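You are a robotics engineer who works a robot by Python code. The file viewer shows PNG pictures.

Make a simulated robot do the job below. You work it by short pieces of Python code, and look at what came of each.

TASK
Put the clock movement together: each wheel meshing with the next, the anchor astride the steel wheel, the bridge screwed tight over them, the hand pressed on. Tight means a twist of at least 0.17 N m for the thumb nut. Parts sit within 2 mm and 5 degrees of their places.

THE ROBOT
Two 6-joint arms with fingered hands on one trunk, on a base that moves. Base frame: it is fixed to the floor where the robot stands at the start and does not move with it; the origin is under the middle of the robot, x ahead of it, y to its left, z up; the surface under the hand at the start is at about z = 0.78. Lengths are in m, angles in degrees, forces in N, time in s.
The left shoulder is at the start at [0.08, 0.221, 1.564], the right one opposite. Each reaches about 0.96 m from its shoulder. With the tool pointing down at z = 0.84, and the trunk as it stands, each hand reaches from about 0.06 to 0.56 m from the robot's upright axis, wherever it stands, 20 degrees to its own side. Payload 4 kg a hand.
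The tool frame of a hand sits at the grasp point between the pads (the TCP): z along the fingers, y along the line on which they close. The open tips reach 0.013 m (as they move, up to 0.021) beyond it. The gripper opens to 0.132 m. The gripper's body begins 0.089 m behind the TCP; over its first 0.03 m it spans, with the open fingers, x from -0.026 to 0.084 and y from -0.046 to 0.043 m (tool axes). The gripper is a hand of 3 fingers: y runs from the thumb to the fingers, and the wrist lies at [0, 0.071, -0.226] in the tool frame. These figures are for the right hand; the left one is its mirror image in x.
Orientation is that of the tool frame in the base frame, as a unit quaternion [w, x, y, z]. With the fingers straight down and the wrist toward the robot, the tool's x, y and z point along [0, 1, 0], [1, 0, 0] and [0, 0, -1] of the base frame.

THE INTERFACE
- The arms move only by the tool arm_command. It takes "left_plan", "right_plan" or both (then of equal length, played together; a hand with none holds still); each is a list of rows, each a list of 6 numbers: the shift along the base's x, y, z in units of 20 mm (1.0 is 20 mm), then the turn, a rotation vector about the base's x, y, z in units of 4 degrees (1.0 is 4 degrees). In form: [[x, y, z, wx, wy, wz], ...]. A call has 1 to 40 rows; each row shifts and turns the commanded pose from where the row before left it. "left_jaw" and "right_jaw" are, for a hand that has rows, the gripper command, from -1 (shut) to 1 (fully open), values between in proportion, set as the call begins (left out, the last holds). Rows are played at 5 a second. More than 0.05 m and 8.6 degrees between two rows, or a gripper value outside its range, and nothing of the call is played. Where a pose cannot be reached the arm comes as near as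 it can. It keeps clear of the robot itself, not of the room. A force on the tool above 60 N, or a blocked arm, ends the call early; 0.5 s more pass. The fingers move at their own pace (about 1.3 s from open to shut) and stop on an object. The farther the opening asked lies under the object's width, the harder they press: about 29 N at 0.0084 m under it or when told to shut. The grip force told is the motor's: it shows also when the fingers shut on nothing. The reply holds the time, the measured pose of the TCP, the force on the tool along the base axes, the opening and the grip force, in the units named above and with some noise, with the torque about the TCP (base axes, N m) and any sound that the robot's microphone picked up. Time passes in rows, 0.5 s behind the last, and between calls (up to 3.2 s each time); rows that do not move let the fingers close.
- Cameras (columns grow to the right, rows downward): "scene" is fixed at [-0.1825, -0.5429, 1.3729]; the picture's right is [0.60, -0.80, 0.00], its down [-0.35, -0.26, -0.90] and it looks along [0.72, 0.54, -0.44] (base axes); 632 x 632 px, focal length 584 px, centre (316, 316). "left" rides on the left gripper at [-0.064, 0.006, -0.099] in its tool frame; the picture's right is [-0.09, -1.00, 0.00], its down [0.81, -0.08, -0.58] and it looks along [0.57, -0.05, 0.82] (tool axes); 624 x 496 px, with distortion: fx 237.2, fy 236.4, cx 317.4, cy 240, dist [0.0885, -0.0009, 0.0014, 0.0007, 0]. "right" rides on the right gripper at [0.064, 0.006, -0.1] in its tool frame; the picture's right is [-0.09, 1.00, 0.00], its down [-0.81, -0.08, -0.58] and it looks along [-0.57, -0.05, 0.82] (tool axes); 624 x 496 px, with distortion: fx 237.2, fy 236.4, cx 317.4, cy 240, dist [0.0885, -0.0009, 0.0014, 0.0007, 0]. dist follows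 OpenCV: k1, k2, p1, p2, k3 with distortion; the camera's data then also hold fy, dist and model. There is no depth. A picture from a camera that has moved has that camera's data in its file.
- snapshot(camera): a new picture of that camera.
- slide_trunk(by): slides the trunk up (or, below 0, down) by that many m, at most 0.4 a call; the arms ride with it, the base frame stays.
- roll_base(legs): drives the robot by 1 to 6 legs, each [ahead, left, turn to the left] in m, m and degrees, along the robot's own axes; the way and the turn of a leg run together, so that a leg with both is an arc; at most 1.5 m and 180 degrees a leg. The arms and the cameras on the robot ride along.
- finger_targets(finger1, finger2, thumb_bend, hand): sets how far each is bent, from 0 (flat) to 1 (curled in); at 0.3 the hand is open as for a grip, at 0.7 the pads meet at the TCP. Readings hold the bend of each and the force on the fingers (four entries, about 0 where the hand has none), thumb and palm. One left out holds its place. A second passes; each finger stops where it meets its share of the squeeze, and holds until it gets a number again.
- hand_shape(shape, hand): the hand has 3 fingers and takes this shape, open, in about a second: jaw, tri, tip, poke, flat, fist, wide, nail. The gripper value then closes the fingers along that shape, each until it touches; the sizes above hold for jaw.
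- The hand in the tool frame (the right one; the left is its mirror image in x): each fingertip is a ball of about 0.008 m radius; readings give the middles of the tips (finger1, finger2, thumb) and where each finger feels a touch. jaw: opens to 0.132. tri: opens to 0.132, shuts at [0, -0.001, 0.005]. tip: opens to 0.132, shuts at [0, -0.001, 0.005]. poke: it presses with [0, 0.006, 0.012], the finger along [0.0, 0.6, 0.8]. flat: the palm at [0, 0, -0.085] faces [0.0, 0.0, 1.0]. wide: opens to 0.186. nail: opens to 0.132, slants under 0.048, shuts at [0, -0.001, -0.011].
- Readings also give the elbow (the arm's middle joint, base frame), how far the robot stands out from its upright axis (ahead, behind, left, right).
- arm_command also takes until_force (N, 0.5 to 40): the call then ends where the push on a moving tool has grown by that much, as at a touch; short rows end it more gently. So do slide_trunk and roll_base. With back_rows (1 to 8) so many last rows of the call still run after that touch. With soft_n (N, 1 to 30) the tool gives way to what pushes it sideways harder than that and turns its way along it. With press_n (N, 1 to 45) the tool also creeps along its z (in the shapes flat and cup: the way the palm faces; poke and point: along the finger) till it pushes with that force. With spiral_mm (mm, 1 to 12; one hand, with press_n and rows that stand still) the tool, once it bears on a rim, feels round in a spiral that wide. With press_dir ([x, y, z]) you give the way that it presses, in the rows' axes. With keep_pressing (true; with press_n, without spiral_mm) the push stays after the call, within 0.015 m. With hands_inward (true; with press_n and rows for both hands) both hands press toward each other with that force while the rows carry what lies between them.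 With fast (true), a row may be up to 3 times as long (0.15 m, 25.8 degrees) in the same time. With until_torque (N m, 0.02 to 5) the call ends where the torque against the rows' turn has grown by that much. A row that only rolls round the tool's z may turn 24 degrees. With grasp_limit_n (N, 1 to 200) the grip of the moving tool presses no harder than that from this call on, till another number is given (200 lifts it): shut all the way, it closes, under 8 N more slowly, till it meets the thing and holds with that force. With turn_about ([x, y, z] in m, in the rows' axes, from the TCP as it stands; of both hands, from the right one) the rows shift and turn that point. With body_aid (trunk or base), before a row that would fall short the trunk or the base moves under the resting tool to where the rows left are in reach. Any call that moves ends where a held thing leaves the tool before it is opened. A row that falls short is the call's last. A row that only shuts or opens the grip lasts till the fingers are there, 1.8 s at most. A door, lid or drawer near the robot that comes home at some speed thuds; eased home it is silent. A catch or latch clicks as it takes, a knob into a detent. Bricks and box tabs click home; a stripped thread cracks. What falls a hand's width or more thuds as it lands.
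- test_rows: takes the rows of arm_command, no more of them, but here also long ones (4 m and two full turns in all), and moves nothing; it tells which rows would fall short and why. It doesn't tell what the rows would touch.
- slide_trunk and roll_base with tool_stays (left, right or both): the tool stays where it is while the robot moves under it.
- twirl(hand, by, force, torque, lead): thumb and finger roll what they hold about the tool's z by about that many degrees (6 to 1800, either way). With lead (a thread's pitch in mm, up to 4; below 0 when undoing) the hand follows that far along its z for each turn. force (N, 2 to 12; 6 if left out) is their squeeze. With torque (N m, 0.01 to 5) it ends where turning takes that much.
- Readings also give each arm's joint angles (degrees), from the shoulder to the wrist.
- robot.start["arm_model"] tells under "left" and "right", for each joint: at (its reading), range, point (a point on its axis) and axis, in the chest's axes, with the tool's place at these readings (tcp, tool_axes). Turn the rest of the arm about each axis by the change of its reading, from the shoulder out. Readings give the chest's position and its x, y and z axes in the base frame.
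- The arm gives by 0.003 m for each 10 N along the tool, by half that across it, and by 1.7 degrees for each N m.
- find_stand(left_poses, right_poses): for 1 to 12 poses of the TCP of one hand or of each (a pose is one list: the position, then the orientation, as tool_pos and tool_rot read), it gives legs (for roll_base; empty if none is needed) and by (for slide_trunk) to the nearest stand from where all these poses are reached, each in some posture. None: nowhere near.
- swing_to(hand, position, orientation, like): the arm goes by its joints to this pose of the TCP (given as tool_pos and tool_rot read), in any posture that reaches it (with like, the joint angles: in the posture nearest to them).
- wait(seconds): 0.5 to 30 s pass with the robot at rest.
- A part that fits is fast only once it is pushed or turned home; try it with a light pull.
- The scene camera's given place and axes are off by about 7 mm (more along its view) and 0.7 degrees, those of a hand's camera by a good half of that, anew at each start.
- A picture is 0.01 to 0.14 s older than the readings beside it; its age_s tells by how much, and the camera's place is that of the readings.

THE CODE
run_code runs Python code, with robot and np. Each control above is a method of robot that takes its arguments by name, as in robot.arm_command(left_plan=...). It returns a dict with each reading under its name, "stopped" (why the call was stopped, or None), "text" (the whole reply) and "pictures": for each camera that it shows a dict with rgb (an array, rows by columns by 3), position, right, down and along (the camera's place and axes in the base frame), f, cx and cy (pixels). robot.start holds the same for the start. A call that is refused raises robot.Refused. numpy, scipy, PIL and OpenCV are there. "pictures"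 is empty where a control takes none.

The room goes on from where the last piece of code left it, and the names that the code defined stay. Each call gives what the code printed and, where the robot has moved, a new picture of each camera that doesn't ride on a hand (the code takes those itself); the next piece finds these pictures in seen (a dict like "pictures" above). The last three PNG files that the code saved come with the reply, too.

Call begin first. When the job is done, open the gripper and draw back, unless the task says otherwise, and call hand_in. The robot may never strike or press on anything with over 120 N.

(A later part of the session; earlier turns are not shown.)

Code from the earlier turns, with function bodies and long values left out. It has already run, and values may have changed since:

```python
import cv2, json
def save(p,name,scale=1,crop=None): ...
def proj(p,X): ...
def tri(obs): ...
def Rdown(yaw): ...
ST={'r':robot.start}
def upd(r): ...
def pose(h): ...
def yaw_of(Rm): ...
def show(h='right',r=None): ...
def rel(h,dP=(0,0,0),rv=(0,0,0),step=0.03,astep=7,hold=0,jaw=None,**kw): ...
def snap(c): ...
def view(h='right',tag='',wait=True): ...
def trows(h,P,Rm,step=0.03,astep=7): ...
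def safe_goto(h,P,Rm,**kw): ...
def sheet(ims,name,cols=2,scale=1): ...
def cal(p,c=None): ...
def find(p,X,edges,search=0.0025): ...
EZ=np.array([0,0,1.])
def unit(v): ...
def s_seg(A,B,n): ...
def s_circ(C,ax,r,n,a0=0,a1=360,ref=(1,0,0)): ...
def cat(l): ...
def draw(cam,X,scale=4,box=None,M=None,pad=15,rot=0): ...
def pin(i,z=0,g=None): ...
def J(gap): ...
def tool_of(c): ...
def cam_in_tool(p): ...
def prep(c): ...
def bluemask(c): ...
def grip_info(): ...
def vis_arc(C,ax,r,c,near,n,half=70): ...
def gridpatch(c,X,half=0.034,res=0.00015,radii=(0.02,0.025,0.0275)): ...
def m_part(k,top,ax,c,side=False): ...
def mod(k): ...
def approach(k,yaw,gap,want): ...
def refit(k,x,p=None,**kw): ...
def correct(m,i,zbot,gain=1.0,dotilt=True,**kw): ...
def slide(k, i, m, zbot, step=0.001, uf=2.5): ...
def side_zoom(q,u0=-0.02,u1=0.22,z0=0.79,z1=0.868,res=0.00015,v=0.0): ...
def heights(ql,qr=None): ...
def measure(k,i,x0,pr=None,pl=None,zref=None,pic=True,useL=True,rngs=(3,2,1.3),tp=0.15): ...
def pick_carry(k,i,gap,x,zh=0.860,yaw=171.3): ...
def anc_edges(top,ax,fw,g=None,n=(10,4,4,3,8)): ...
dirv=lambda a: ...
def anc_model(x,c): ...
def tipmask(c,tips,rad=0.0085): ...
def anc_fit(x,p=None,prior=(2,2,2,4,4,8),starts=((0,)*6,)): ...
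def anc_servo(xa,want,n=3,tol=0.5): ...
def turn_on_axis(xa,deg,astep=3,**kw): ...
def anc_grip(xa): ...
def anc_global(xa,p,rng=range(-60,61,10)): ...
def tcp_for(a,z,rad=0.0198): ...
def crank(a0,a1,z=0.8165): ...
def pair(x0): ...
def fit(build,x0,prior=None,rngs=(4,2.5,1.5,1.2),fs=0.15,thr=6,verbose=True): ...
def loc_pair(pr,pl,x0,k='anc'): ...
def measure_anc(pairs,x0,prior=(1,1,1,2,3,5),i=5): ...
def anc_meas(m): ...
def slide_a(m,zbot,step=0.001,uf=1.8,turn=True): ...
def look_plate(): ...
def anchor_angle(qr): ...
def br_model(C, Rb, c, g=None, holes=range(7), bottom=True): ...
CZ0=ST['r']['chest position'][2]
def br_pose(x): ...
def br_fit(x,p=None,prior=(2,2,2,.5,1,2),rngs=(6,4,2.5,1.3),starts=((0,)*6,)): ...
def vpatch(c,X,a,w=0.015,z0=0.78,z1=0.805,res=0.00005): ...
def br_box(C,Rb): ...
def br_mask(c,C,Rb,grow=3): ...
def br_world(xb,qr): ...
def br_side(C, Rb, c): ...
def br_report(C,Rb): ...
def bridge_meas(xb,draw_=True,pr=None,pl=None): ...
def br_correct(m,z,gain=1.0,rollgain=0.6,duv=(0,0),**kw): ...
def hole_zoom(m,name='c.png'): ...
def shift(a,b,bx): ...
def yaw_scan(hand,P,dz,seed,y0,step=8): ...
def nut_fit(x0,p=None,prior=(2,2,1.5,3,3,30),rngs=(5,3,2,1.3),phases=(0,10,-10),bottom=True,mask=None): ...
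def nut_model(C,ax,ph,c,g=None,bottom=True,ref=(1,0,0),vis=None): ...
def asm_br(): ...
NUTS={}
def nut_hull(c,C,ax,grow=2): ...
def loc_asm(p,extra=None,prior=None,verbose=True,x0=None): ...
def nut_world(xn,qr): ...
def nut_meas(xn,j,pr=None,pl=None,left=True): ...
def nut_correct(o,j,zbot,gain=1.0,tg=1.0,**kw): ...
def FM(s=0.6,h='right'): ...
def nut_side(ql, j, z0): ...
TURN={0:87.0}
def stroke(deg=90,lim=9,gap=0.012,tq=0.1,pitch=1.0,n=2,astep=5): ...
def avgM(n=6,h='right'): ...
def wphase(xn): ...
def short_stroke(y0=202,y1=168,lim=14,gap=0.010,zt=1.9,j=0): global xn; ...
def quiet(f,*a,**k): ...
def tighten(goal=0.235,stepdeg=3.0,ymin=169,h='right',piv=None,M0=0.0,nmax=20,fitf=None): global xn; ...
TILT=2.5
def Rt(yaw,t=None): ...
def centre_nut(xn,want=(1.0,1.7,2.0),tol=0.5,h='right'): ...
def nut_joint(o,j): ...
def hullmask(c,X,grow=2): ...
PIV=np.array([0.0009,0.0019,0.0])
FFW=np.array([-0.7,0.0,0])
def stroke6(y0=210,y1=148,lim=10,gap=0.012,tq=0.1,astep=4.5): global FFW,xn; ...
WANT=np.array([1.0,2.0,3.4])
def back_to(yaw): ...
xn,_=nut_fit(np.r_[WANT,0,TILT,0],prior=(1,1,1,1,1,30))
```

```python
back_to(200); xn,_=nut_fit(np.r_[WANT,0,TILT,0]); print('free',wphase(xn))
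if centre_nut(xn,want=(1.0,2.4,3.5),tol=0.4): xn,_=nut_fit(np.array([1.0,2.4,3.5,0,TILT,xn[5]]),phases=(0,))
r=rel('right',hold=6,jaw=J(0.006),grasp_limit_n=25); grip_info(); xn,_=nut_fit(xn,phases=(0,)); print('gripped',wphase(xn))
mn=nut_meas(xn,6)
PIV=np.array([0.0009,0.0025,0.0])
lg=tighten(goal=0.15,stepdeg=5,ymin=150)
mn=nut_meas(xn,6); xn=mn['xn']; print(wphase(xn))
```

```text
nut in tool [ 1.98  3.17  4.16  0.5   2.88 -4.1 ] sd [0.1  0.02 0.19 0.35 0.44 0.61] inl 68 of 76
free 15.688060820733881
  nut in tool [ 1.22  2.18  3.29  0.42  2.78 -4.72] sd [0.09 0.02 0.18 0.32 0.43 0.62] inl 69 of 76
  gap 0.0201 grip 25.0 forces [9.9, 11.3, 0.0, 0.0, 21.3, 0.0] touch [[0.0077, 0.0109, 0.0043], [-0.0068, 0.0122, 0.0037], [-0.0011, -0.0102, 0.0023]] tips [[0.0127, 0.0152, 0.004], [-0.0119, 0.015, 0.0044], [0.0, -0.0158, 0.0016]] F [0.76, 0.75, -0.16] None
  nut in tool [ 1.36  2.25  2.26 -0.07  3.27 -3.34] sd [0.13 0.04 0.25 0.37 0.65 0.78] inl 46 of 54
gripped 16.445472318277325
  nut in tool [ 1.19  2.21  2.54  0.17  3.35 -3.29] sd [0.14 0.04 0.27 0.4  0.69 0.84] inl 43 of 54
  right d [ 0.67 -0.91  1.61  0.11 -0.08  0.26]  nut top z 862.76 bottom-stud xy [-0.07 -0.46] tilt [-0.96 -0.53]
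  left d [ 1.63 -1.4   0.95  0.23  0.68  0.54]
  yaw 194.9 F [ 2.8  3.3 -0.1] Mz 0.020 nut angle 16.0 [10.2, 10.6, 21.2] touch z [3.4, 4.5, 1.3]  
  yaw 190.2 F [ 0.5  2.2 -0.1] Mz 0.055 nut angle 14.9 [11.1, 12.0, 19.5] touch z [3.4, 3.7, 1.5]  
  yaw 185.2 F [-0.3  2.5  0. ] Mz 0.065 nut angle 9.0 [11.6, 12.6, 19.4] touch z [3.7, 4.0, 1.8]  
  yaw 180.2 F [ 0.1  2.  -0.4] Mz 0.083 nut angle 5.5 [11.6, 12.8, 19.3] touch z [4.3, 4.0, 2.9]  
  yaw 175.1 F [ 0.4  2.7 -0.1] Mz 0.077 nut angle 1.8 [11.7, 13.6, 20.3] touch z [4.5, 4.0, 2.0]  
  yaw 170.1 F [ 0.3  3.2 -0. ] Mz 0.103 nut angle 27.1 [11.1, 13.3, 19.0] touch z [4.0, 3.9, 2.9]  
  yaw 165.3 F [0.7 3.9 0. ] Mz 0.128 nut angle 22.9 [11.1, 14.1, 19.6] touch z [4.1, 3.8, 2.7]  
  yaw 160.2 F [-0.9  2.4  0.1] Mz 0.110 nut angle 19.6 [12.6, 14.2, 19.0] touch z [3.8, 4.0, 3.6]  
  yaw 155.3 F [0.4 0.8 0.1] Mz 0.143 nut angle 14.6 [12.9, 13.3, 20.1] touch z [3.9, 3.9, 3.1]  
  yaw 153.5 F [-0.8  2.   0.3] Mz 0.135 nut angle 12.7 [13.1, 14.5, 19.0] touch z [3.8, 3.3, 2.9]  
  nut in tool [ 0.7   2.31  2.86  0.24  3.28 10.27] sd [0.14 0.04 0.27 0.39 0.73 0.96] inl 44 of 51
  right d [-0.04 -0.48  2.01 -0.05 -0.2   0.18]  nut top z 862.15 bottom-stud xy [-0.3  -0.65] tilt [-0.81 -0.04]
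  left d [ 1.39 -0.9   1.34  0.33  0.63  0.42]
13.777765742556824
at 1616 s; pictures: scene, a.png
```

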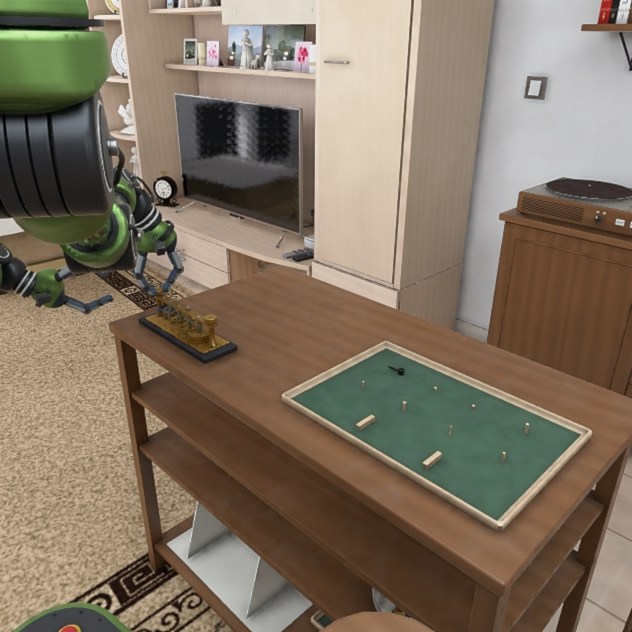

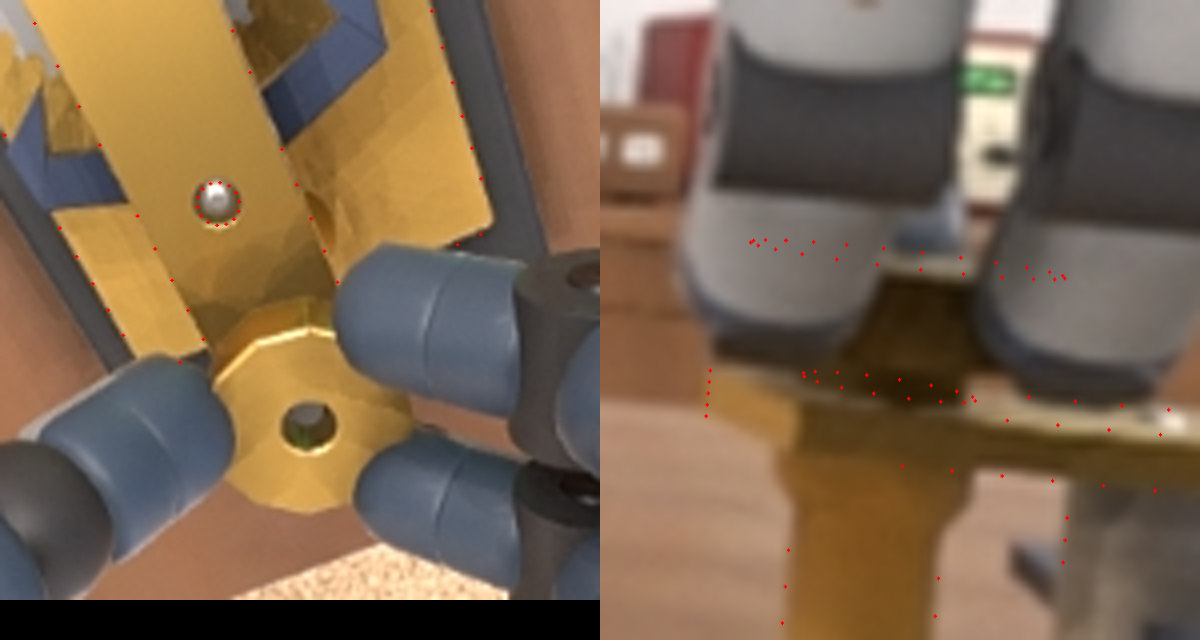

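```python
back_to(198); xn,_=nut_fit(np.r_[WANT,0,TILT,0]); print('free',wphase(xn))
if centre_nut(xn,want=(1.0,2.4,3.4),tol=0.4): xn,_=nut_fit(np.array([1.0,2.4,3.4,0,TILT,xn[5]]),phases=(0,))
r=rel('right',hold=6,jaw=J(0.006),grasp_limit_n=26); grip_info(); xn,_=nut_fit(xn,phases=(0,)); print('gripped',wphase(xn))
lg=tighten(goal=0.238,stepdeg=4,ymin=149,nmax=26)
F,M=avgM(6); print(F.round(2),M.round(3))
mn=nut_meas(xn,6); xn=mn['xn']; print(wphase(xn))
```

```text
nut in tool [ 1.06  2.46  4.76  0.42  2.8  -4.98] sd [0.09 0.03 0.18 0.33 0.45 0.64] inl 72 of 76
free 13.0026635992771
  nut in tool [ 0.46  2.21  2.78  0.77  3.45 -4.82] sd [0.1  0.03 0.19 0.35 0.44 0.64] inl 68 of 76
  gap 0.0175 grip 26.5 forces [13.1, 11.8, 0.1, 0.0, 23.6, 0.1] touch [[0.0076, 0.0111, 0.0035], [-0.0082, 0.0108, 0.004], [-0.0002, -0.0092, 0.0031]] tips [[0.0122, 0.0139, 0.0052], [-0.0121, 0.0144, 0.0049], [0.0002, -0.0152, 0.0021]] F [1.29, -0.75, -0.08] None
  nut in tool [ 0.39  2.88  2.06  1.27  3.84 -4.04] sd [0.14 0.04 0.25 0.41 0.71 0.88] inl 42 of 53
gripped 13.7776523345932
  yaw 194.3 F [ 1.3 -2.1 -0. ] Mz 0.110 nut angle 12.6 [15.1, 11.7, 23.6] touch z [4.2, 3.9, 2.9]  
  yaw 190.2 F [ 1.7 -1.8 -0.3] Mz 0.140 nut angle 9.4 [15.3, 11.7, 24.0] touch z [4.3, 4.2, 3.3]  
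  yaw 188.6 F [ 1.8 -2.1 -0.1] Mz 0.160 nut angle 7.5 [15.5, 11.8, 24.6] touch z [4.0, 3.8, 3.0]  
  yaw 186.2 F [-2.6  0.   0.1] Mz 0.168 nut angle 6.0 [15.5, 13.7, 21.9] touch z [4.5, 3.5, 3.6]  
  yaw 184.5 F [ 0.7 -0.5 -0.1] Mz 0.165 nut angle 3.9 [15.2, 12.9, 24.3] touch z [4.4, 3.9, 3.3]  
  yaw 182.3 F [-1.4 -2.4 -0. ] Mz 0.182 nut angle 1.5 [17.2, 13.4, 23.4] touch z [3.8, 3.4, 4.2]  
  yaw 180.3 F [-1.2  1.1 -0.3] Mz 0.180 nut angle 0.2 [15.2, 14.9, 24.3] touch z [4.3, 4.0, 4.6]  
  yaw 178.1 F [-0.6  2.3  0.1] Mz 0.177 nut angle 28.1 [15.1, 15.0, 24.2] touch z [4.0, 3.7, 4.1]  
  yaw 176.4 F [0.1 1.8 0.1] Mz 0.182 nut angle 26.3 [15.2, 14.9, 24.4] touch z [4.3, 5.0, 4.6]  
  yaw 174.6 F [0.2 2.1 0. ] Mz 0.193 nut angle 24.3 [15.2, 15.2, 24.8] touch z [4.3, 4.0, 3.5]  
  yaw 172.6 F [-0.7 -2.3  0.2] Mz 0.203 nut angle 22.6 [17.7, 13.9, 24.2] touch z [4.2, 4.4, 4.5]  
  yaw 170.4 F [-2.7 -0.4 -0. ] Mz 0.213 nut angle 20.9 [17.4, 15.1, 23.1] touch z [3.8, 3.7, 3.9]  
  yaw 168.4 F [-2.6 -0.5 -0. ] Mz 0.225 nut angle 18.7 [17.8, 14.9, 23.1] touch z [4.0, 4.2, 3.6]  
  yaw 166.3 F [-0.7 -2.   0. ] Mz 0.240 nut angle 16.6 [17.6, 13.6, 24.4] touch z [4.2, 3.4, 3.8]  
[-0.37 -2.04  0.02] [-0.017 -0.028  0.227]
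  nut in tool [0.85 2.64 1.67 0.26 2.9  0.35] sd [0.14 0.04 0.26 0.42 0.73 0.85] inl 41 of 49
  right d [ 0.38 -0.6   0.58 -0.01 -0.27  0.11]  nut top z 862.98 bottom-stud xy [-0.51 -0.87] tilt [-0.23  0.04]
  left d [ 1.69 -1.26  0.94  0.26  0.61  0.46]
16.69588271982991
at 1668 s; pictures: scene, a.png
```

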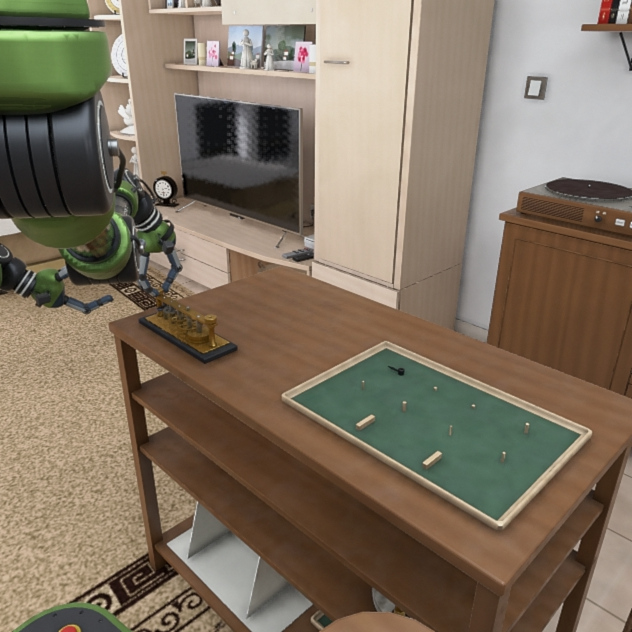

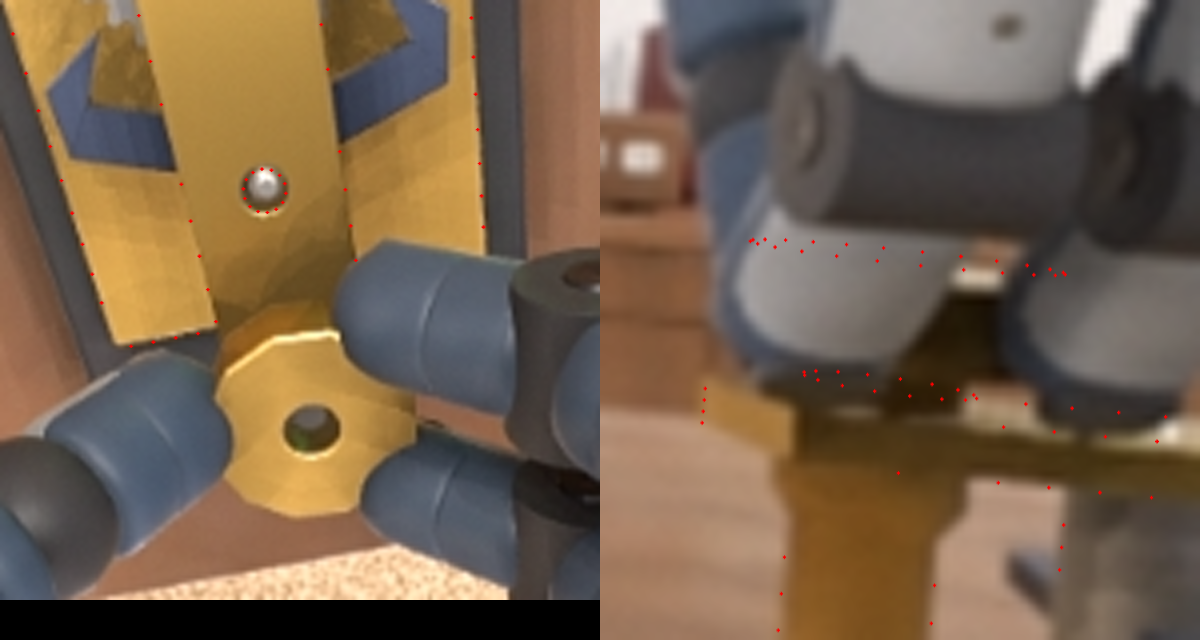

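```python
lg=tighten(goal=0.25,stepdeg=2,ymin=162,nmax=2)
F,M=avgM(6); print(F.round(2),M.round(3))
rel('right',hold=4,jaw=J(0.036)); xn,_=nut_fit(np.array([1.0,2.4,3.0,0,TILT,xn[5]])); PH6=wphase(xn); print('free',PH6); NUTS[6]=0.8612
F,M=avgM(4); print('zero',F.round(2),M.round(3))
r=rel('right',[0,0,0.05],step=0.01,until_force=3); show('right')
pl=view('left'); ql=loc_asm(pl); save(draw(ql,np.array([pin(6,0.849),pin(6,0.8612)]),8,tuple((proj(ql,pin(6,0.85))[[0,1,0,1]]+[-45,-50,45,60]).astype(int).clip(0,None)),rot=-1),'b.png')
r=safe_goto('right',[0.57,0.38,0.93],Rdown(171.3),jaw=J(0.07)); pr=view(); save(pr,'a.png',1.7)
```

```text
yaw 164.2 F [-1.9  0.3  0. ] Mz 0.240 nut angle 15.2 [17.5, 15.1, 23.5] touch z [3.9, 4.0, 3.7]  
  yaw 162.3 F [-2.1  0.7 -0. ] Mz 0.235 nut angle 13.5 [17.6, 15.3, 23.5] touch z [4.2, 4.3, 4.2]  
[-2.1   0.88 -0.09] [-0.01  -0.025  0.23 ]
  nut in tool [0.41 2.52 2.85 0.45 2.73 2.1 ] sd [0.09 0.02 0.17 0.31 0.39 0.61] inl 71 of 80
free 14.03004010056344
zero [-0.   -0.08  0.07] [-0.01   0.005  0.01 ]
right t 1683.0 pos [0.5694 0.4483 0.9134] yaw 161.9 z [-0.051  0.015 -0.999] F [1.2, 0.3, -0.7] M [0.02, 0.0, -0.02] gap 0.036 grip 0.1 q [-49.5, 53.3, 0.0, 50.7, -34.4, -88.6, -116.5] stop: None
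  fit: n 110 of 349 med px 0.23 inl 0.70
   left d [ 1.4  -1.17  1.19  0.34  0.58  0.43] sd [0.52 0.19 0.25 0.09 0.1  0.17]
at 1685 s; pictures: scene, b.png, a.png
```

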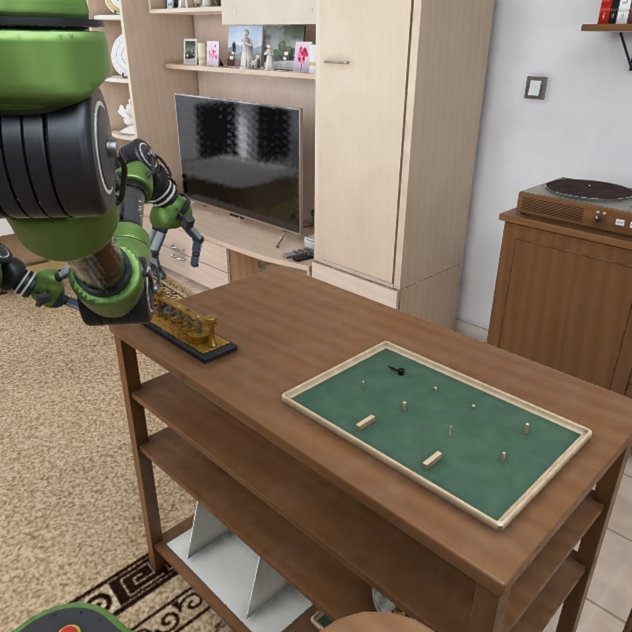

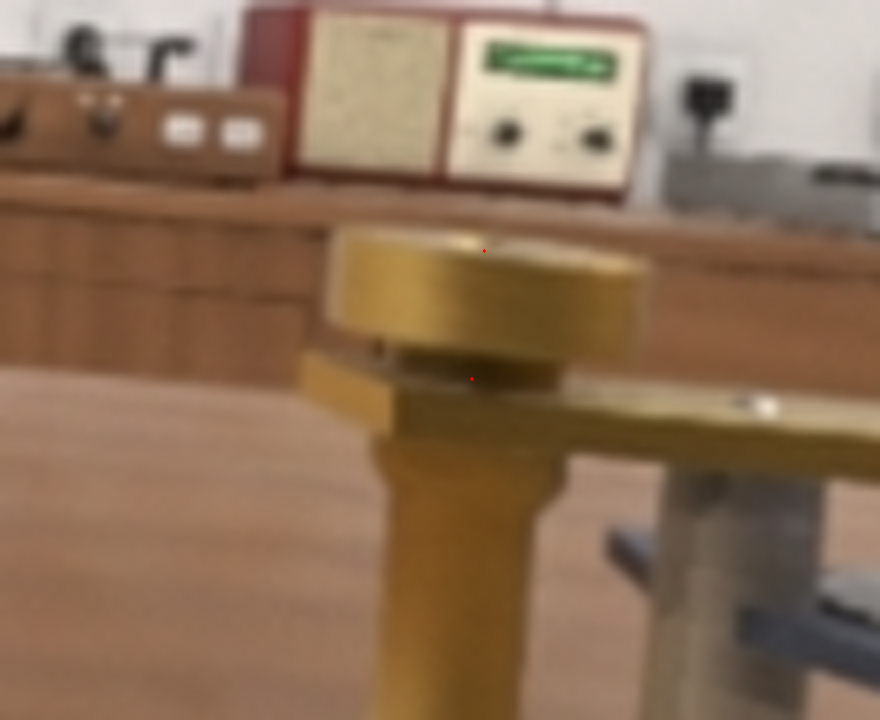

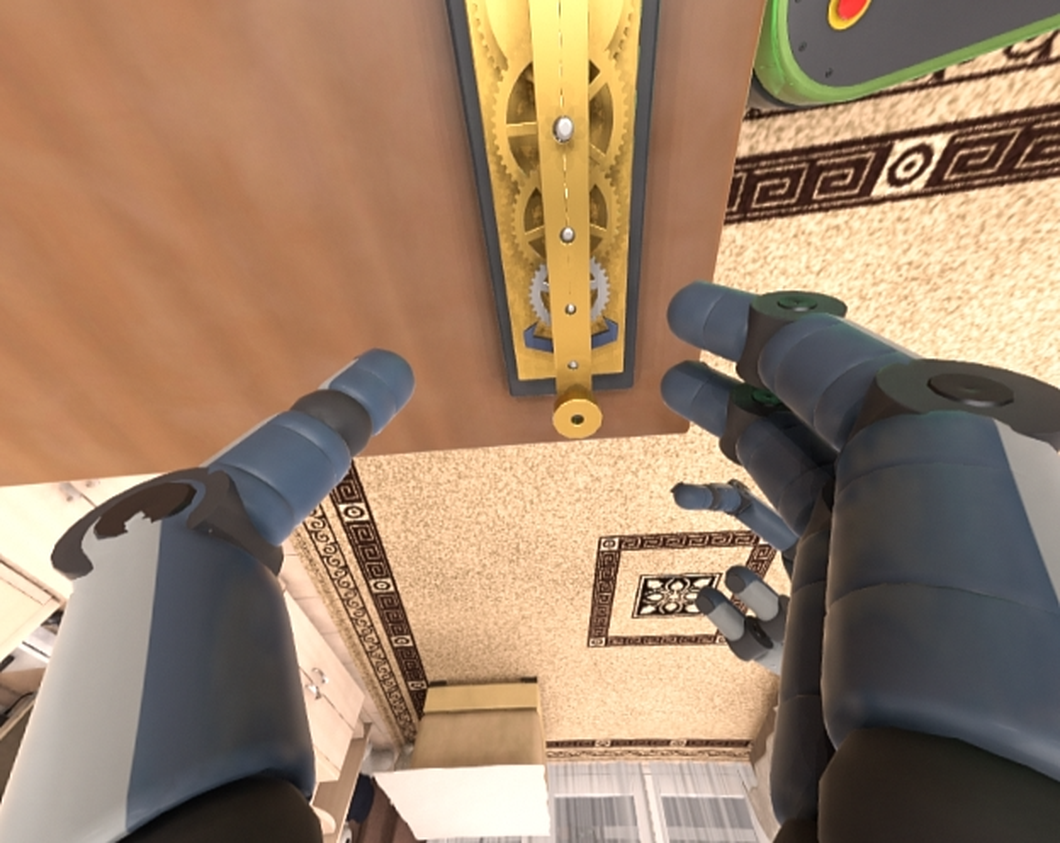

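```python
r=upd(robot.slide_trunk(by=float(CZ0-ST['r']['chest position'][2]))); show('right')
r=safe_goto('right',[0.6,0.1,0.93],Rdown(150),jaw=J(0.10)); show('right')
HUB=np.array([0.6915,-0.1055,0.795]); H2=[]
for P,y in (([0.70,-0.085,0.83],125),([0.685,-0.135,0.825],110),([0.655,-0.1055,0.825],90),([0.6915,-0.1055,0.825],90),([0.72,-0.1055,0.825],100)):
    r=safe_goto('right',P,Rdown(y),step=0.015)
    if r is None: continue
    show('right'); H2.append(view())
ims=[]
for p in H2:
    uv=proj(cal(p),HUB+[0,0.008,-0.004]).astype(int); c=p['rgb'][max(0,uv[1]-35):uv[1]+35,uv[0]-40:uv[0]+40]
    ims.append(cv2.resize((255*(c/255.)**0.6).astype(np.uint8),None,fx=6,fy=6,interpolation=cv2.INTER_CUBIC))
sheet(ims,'a.png',3)
```

```text
right t 1686.8 pos [0.5704 0.3811 1.0281] yaw 171.5 z [ 0.006 -0.    -1.   ] F [0.7, 0.3, 0.4] M [-0.02, 0.03, -0.03] gap 0.0702 grip 0.0 q [-46.0, 41.6, 0.0, 75.1, -32.3, -90.7, -133.8] stop: None
right t 1690.1 pos [0.6007 0.0997 0.932 ] yaw 150.0 z [ 0.002  0.001 -1.   ] F [0.8, -1.0, 0.3] M [-0.01, 0.04, 0.02] gap 0.1007 grip 0.1 q [-21.0, 19.8, 0.0, 95.7, -30.8, -87.9, -135.7] stop: None
right t 1693.8 pos [ 0.6989 -0.0839  0.8268] yaw 125.1 z [-0.012  0.005 -1.   ] F [-0.2, 1.6, 0.6] M [0.02, 0.01, 0.04] gap 0.1007 grip 0.0 q [-1.2, 33.0, 0.0, 57.6, -35.2, -69.9, -118.0] stop: None
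right t 1696.3 pos [ 0.6855 -0.1353  0.8261] yaw 109.9 z [ 0.004 -0.001 -1.   ] F [-0.7, 0.5, 0.4] M [0.04, -0.03, 0.0] gap 0.1007 grip 0.1 q [3.0, 33.1, 0.0, 57.4, -38.6, -75.6, -108.0] stop: None
right t 1697.9 pos [ 0.6562 -0.1071  0.8243] yaw 89.8 z [-0.    -0.006 -1.   ] F [-0.3, 0.7, 0.3] M [0.01, -0.03, 0.0] gap 0.1007 grip 0.0 q [-0.5, 32.1, 0.0, 58.6, -41.1, -90.8, -89.9] stop: None
right t 1699.5 pos [ 0.6914 -0.1039  0.8253] yaw 89.8 z [ 0.002  0.002 -1.   ] F [-0.2, 0.0, -0.4] M [-0.03, 0.03, -0.01] gap 0.1007 grip 0.0 q [-0.5, 40.1, 0.0, 44.8, -40.8, -86.4, -86.0] stop: None
right t 1701.3 pos [ 0.7205 -0.1057  0.8242] yaw 100.2 z [-0.004  0.004 -1.   ] F [0.2, 0.2, -0.2] M [0.04, 0.03, -0.02] gap 0.1007 grip 0.1 q [-0.2, 45.9, 0.0, 34.0, -41.4, -76.0, -91.0] stop: None
at 1702 s; pictures: scene, a.png
```

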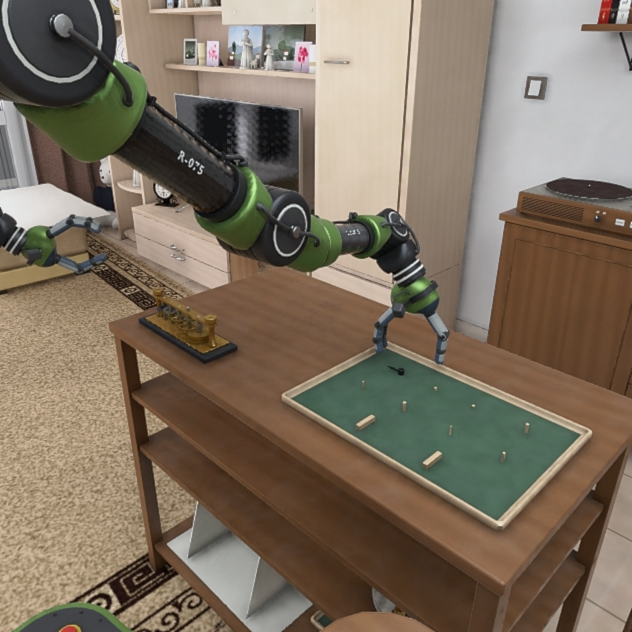

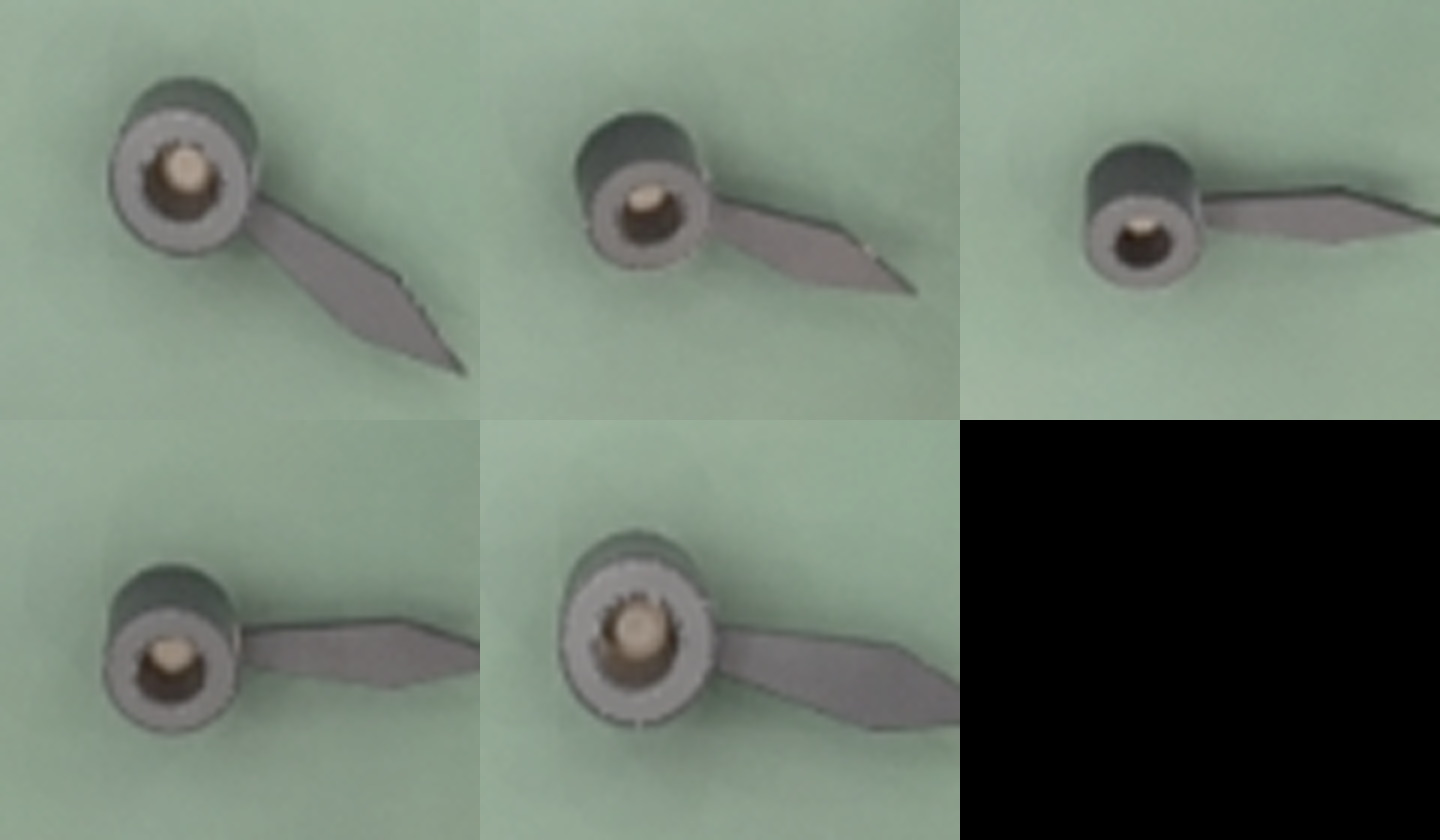

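```python
HG=dict(ro=6.0,ri=3.1,h=10.0,zp=4.0,L=34.0,Lm=21.0,wm=3.5,w0=1.8)
def hand_model(C,ax,e,c,g=None,Cv=None,ptr=True):
    g=g or HG; m=1e-3; e=unit(e-ax*(ax@e)); s=np.cross(ax,e); l=[s_circ(C,ax,g['ro']*m,24),s_circ(C,ax,g['ri']*m,12),vis_arc(C-ax*g['h']*m,ax,g['ro']*m,c,True,12,65)]
    if ptr:
        Z=C-ax*g['zp']*m
        for sg in (1,-1):
            A=Z+e*7*m+s*sg*g['w0']*m; B=Z+e*g['Lm']*m+s*sg*g['wm']*m; T=Z+e*g['L']*m
            l+=[s_seg(A+(B-A)*.1,B-(B-A)*.08,8),s_seg(B+(T-B)*.1,T-(T-B)*.2,6)]
    return cat(l)
cs=[prep(cal(p)) for p in H2]
for c in cs: c['mask']=bluemask(c)
keys=['ro','ri','h','zp','L','Lm','wm','w0']
# starting offsets per view from the hub's top circle
offs=[]
for p in H2:
    o=find(p,HUB,[(0.0031,1),(0.006,-1)],0.004); offs.append((o[1]-HUB)[:2]*1e3); print(o[1].round(4),(o[2]*2e3).round(2),round(o[3],2))
obs=[(cal(p),find(p,HUB,[(0.0031,1),(0.006,-1)],0.004)[0]) for p in H2]
```

```text
[ 0.6905 -0.104   0.795 ] [ 7.04 11.67] 0.92
[ 0.6916 -0.1061  0.795 ] [ 6.79 11.63] 0.58
[ 0.6917 -0.1047  0.795 ] [ 6.49 11.75] 0.49
[ 0.6922 -0.1046  0.795 ] [ 7.13 11.76] 0.78
[ 0.6915 -0.105   0.795 ] [ 7.29 11.92] 0.85
at 1702 s; pictures: none, as the robot has not moved
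```

```python
X,res=tri([(c,*uv) for c,uv in obs]); print(X.round(4),res)
def bh(x):
    g=dict(zip(keys,x[4:12])); o=[]
    for k,c in enumerate(cs):
        C=X+np.array(x[:3])*1e-3+np.r_[x[12+2*k:14+2*k],0]*1e-3
        o.append((c,*hand_model(C,EZ,dirv(x[3]),c,g)))
    return o
x0=np.r_[0,0,0,88,[HG[k] for k in keys],np.zeros(10)]
pri=np.r_[1,1,1,5,.5,.5,3,3,5,4,1,1,np.ones(10)*.6]
x,sd,M=fit(bh,x0,pri,(4,3,2,1.2))
print((X+x[:3]*1e-3).round(4),x[3].round(1),dict(zip(keys,x[4:12].round(2))),sd[:12].round(2),x[12:].round(1))
sheet([draw(c,Xm,6,pad=8) for c,Xm,T in bh(x)],'a.png',3)
HG=dict(zip(keys,x[4:12])); HUB=X+x[:3]*1e-3; HDIR=x[3]
```

```text
[ 0.6919 -0.1048  0.794 ] [1.35, 0.94, 0.42, 0.66, 0.25]
  fit: n 376 of 380 med px 0.21 inl 0.74
[ 0.6922 -0.1049  0.7942] 82.0 {'ro': np.float64(6.37), 'ri': np.float64(3.31), 'h': np.float64(11.15), 'zp': np.float64(5.64), 'L': np.float64(35.05), 'Lm': np.float64(22.41), 'wm': np.float64(3.72), 'w0': np.float64(1.61)} [0.66 0.44 1.19 0.12 0.06 0.04 0.15 0.14 0.45 0.31 0.06 0.07] [-0.9  1.   0.1 -0.9  0.2  0.1  0.8  0.2 -0.1 -0.3]
at 1702 s; pictures: a.png
```

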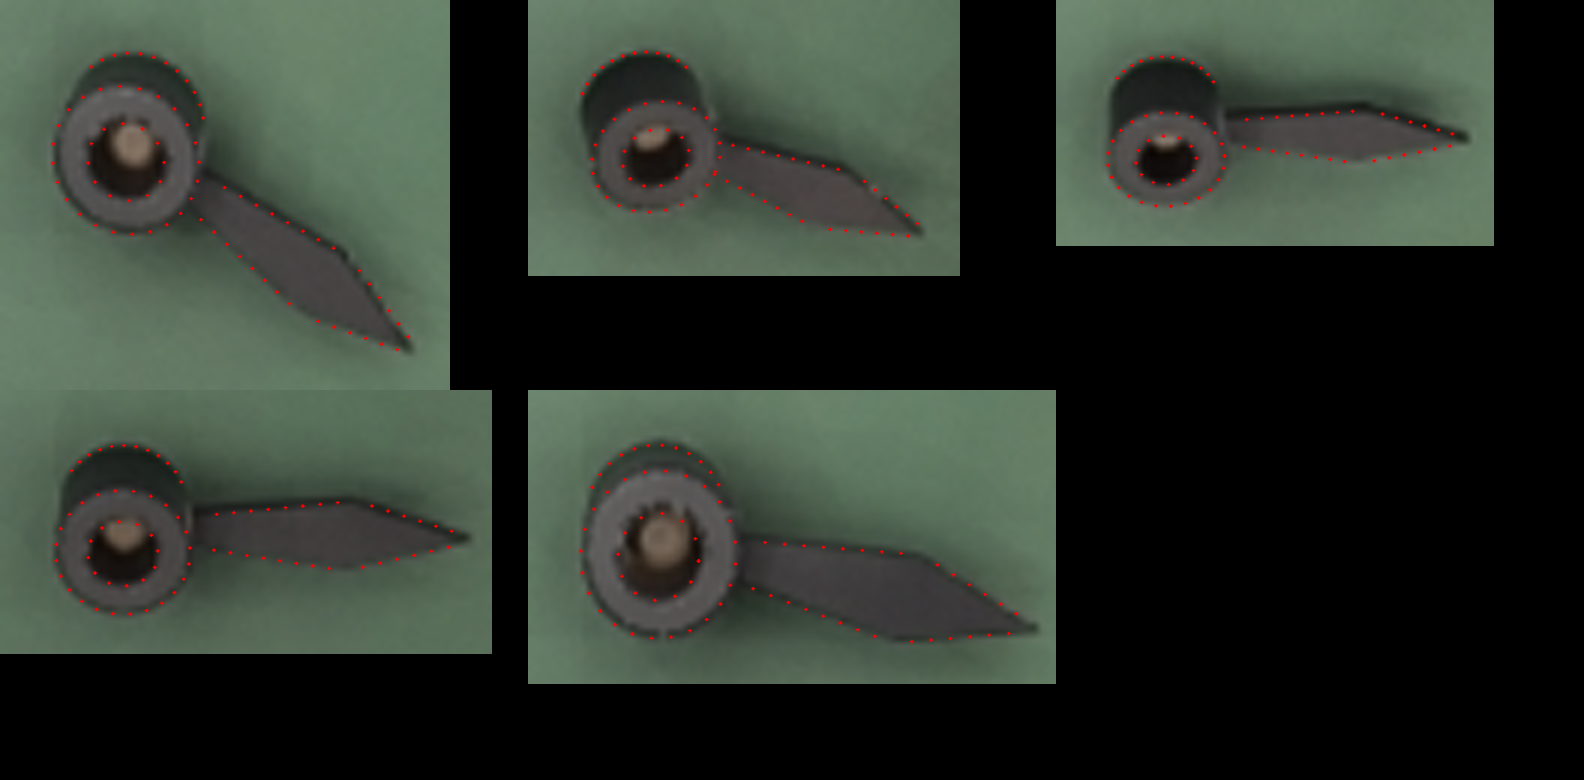

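```python
r=safe_goto('right',[0.66,-0.12,0.86],Rdown(100),step=0.015)
r=upd(robot.hand_shape(shape='nail',hand='right')); print(r['right_shape'],r['right_finger_gap'],r['right_fingertips'])
ims=[]
for g in (0.04,0.025,0.014,0.006,0.0):
    r=rel('right',hold=6,jaw=J(g) if g>0 else -1,grasp_limit_n=5); print(g,r['right_finger_gap'],r['right_fingertips'],r['right_bend'],r['right_finger forces'])
    p=view(wait=False); ims.append(cv2.resize(p['rgb'][130:330,220:440],None,fx=2.4,fy=2.4,interpolation=cv2.INTER_CUBIC))
    if g==0.014: s=snap('scene'); uv=proj(s,pose('right')[0]).astype(int); sc=cv2.resize(s['rgb'][uv[1]-45:uv[1]+21,uv[0]-36:uv[0]+36],None,fx=7,fy=7,interpolation=cv2.INTER_CUBIC)
sheet(ims+[sc],'a.png',3)
```

```text
nail 0.1307 [[0.0117, 0.0728, 0.005], [-0.0126, 0.0736, 0.0043], [0.0006, -0.0741, 0.0039]]
0.04 0.0398 [[0.012, 0.0279, -0.0104], [-0.0116, 0.0281, -0.0092], [-0.0002, -0.0308, -0.0121]] [0.62, 0.62, 0.48] [0.1, 0.0, 0.0, 0.0, 0.1, 0.0]
0.025 0.0245 [[0.0119, 0.0201, -0.0109], [-0.0118, 0.0194, -0.0113], [0.0004, -0.0217, -0.0126]] [0.68, 0.68, 0.48] [0.0, 0.1, 0.0, 0.0, 0.0, 0.0]
0.014 0.0141 [[0.0123, 0.0148, -0.0108], [-0.0127, 0.0158, -0.0111], [-0.0001, -0.0159, -0.0121]] [0.71, 0.71, 0.52] [0.0, 0.0, 0.0, 0.1, 0.1, 0.1]
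0.006 0.0057 [[0.0117, 0.0108, -0.0113], [-0.0123, 0.0114, -0.0113], [-0.0001, -0.0123, -0.012]] [0.73, 0.73, 0.56] [0.0, 0.0, 0.0, 0.0, 0.0, 0.0]
0.0 0.0 [[0.012, 0.0043, -0.0113], [-0.0116, 0.0037, -0.011], [-0.0005, -0.0049, -0.0129]] [0.76, 0.76, 0.61] [0.0, 0.1, 0.0, 0.0, 0.0, 0.1]
at 1715 s; pictures: scene, a.png
```

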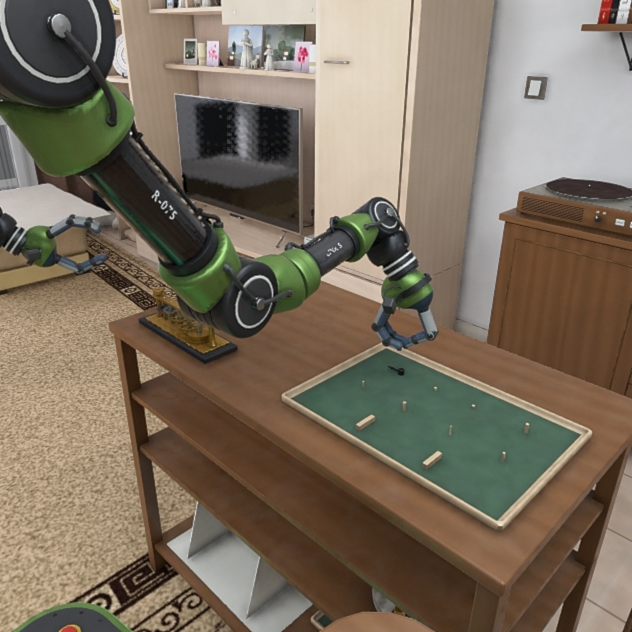

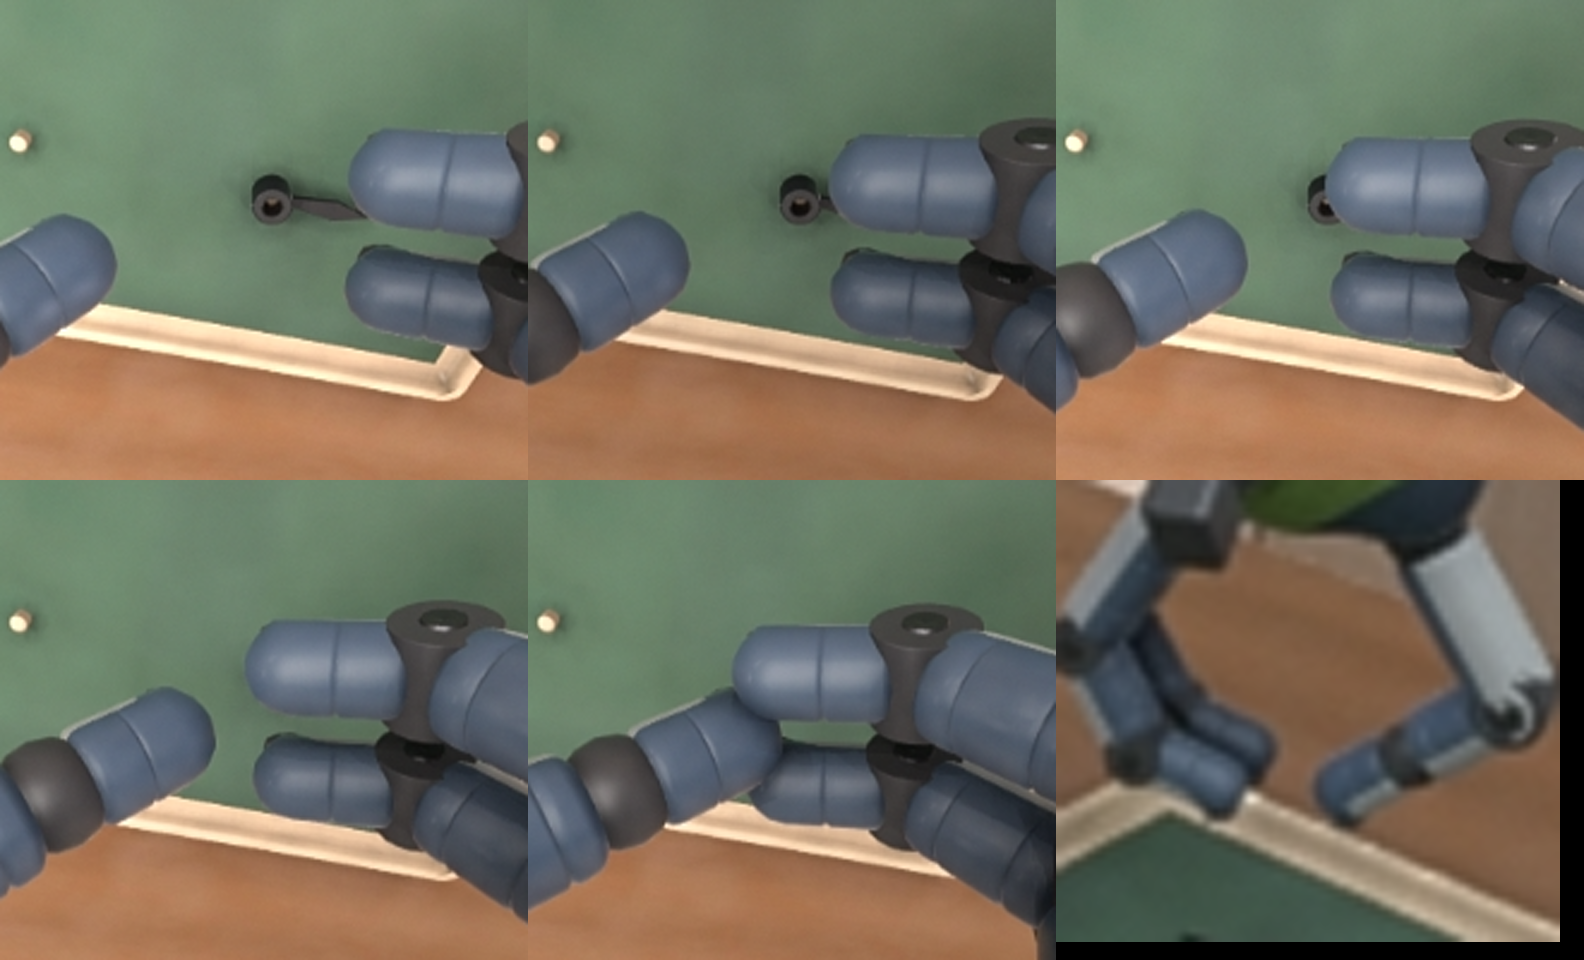

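```python
def hub_pose(x): 
    ax=unit([np.radians(x[3]),np.radians(x[4]),-1]); a=np.radians(x[5]); return np.array(x[:3])*1e-3,ax,np.array([np.sin(a),np.cos(a),0])
def hub_fit(x0,p=None,prior=(2,2,1.5,3,3,8),rngs=(5,3,2,1.3),starts=((0,)*6,),ptr=True):
    p=p or view(); c=prep(cam_in_tool(p)); c['mask']=bluemask(c); best=None
    b=lambda x:[(c,*hand_model(*hub_pose(x),c,ptr=ptr))]
    for d in starts:
        y,sd,M=fit(b,np.array(x0,float)+d,prior,rngs,thr=4,verbose=False); s=((np.abs(((proj(c,b(y)[0][1])-M[0][0])*M[0][1]).sum(1))<0.3)&M[0][2]).sum()
        if best is None or s>best[0]: best=(s,y,sd,M)
    s,y,sd,M=best; print('  hub in tool',y.round(2),'sd',sd.round(2),'inl',s,'of',M[0][2].sum())
    uv=proj(c,y[:3]*1e-3).astype(int); q=dict(c,rgb=(255*(c['rgb']/255.)**0.7).astype(np.uint8))
    return y,draw(q,b(y)[0][1][M[0][2]],6,(uv[0]-50,uv[1]-50,uv[0]+80,uv[1]+50))
r=rel('right',hold=5,jaw=J(0.024))
Rh=Rdown(HDIR); Pw=HUB-Rh@np.array([0.001,0.003,0.010]); print(trows('right',HUB-Rh@np.array([0.001,0.003,-0.012]),Rh)[:60])
r=safe_goto('right',Pw+[0,0,0.015],Rh,step=0.012,astep=4); r=safe_goto('right',Pw,Rh,step=0.005,hold=1); show('right')
p=view(); P,Rm=tool_of(cal(p)); x0=np.r_[Rm.T@(HUB-P)*1e3,0,0,0]; print(x0.round(1))
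xh,im=hub_fit(x0,p,prior=(2,2,1,.2,.2,5)); save(im,'a.png'); grip_info()
```

```text
right hand would fall short: row 3 (row 3: the arm is stretc
right t 1720.1 pos [ 0.6936 -0.1086  0.8035] yaw 82.0 z [-0.002  0.    -1.   ] F [0.4, -0.4, 0.3] M [0.02, -0.01, 0.01] gap 0.0241 grip 0.0 q [-0.1, 47.1, 0.0, 28.1, -40.6, -84.0, -74.1] stop: None
[1.6 3.5 9.1 0.  0.  0. ]
  hub in tool [ 1.74  3.38  9.11  0.01 -0.19  6.67] sd [0.2  0.05 0.4  0.28 0.28 0.68] inl 36 of 50
  gap 0.0241 grip 0.0 forces [0.0, 0.1, 0.1, 0.1, 0.0, 0.1] touch None tips [[0.012, 0.0196, -0.0108], [-0.0118, 0.0198, -0.0113], [0.0, -0.0209, -0.0124]] F [0.03, 0.11, -0.11] None
at 1721 s; pictures: scene, a.png
```

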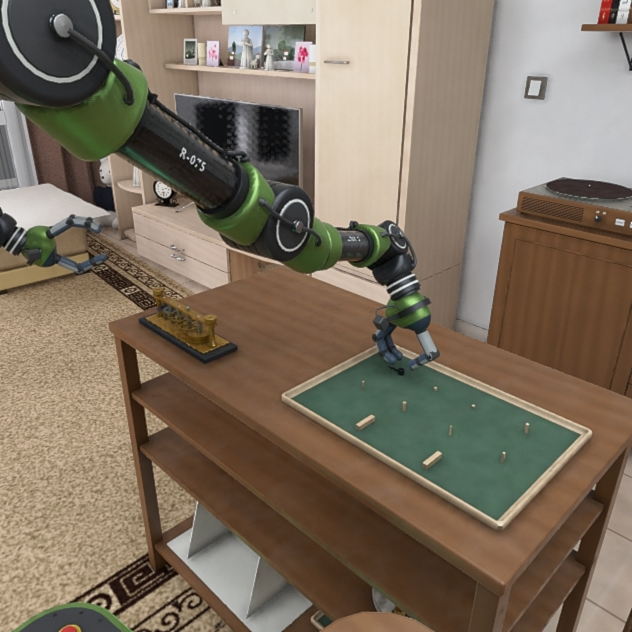

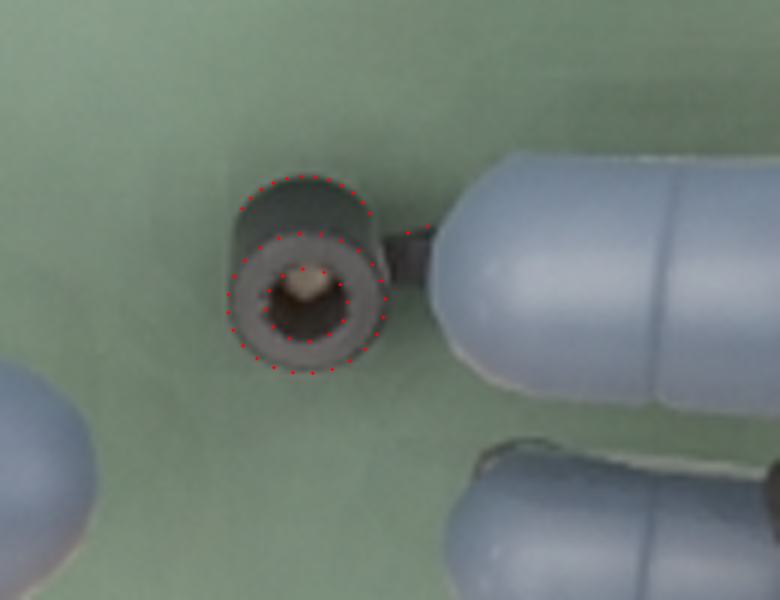

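```python
r=rel('right',[0,0,0.03],step=0.01); r=upd(robot.slide_trunk(by=-0.03)); show('right'); print(r['chest position'])
print(trows('right',HUB-Rh@np.array([0.001,0.003,-0.014]),Rh)[:60])
xh,im=hub_fit(np.r_[xh[:5],0],prior=(2,2,2,.2,.2,.5))
P,Rm=pose('right'); want=np.array([1.0,3.0,-4.0]); r=rel('right',Rm@(xh[:3]-want)*1e-3,step=0.004,hold=1,until_force=2); show('right')
xh,im=hub_fit(np.r_[want,0,0,0],prior=(2,2,2,.2,.2,.5)); save(im,'a.png'); grip_info()
```

```text
right t 1723.0 pos [ 0.6925 -0.1092  0.8048] yaw 81.9 z [-0.004  0.    -1.   ] F [0.6, 0.8, -0.3] M [0.0, 0.02, 0.01] gap 0.0241 grip 0.0 q [-0.1, 43.3, 0.0, 40.3, -40.4, -90.5, -79.6] stop: None
[0.0029, 0.1771, 1.3567]
every row is in reach
right fingertips at the last pose, as 
  hub in tool [ 1.01  3.21 10.23  0.02 -0.24  0.  ] sd [0.21 0.05 0.42 0.26 0.28 0.65] inl 37 of 50
right t 1724.7 pos [ 0.6924 -0.1072  0.7915] yaw 81.9 z [-0.004  0.    -1.   ] F [0.4, 0.1, -1.0] M [0.03, -0.06, -0.01] gap 0.0241 grip 0.0 q [-0.1, 44.3, 0.0, 36.0, -40.4, -88.0, -77.4] stop: None
  hub in tool [ 0.02  2.34 -3.26  0.06 -0.19  0.15] sd [0.19 0.04 0.33 0.26 0.28 0.42] inl 40 of 52
  gap 0.0241 grip 0.0 forces [0.1, 0.0, 0.0, 0.0, 0.0, 0.1] touch None tips [[0.012, 0.0196, -0.0108], [-0.0118, 0.0198, -0.0113], [0.0, -0.0209, -0.0124]] F [-0.28, -0.24, -0.19] None
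at 1725 s; pictures: scene, a.png
```

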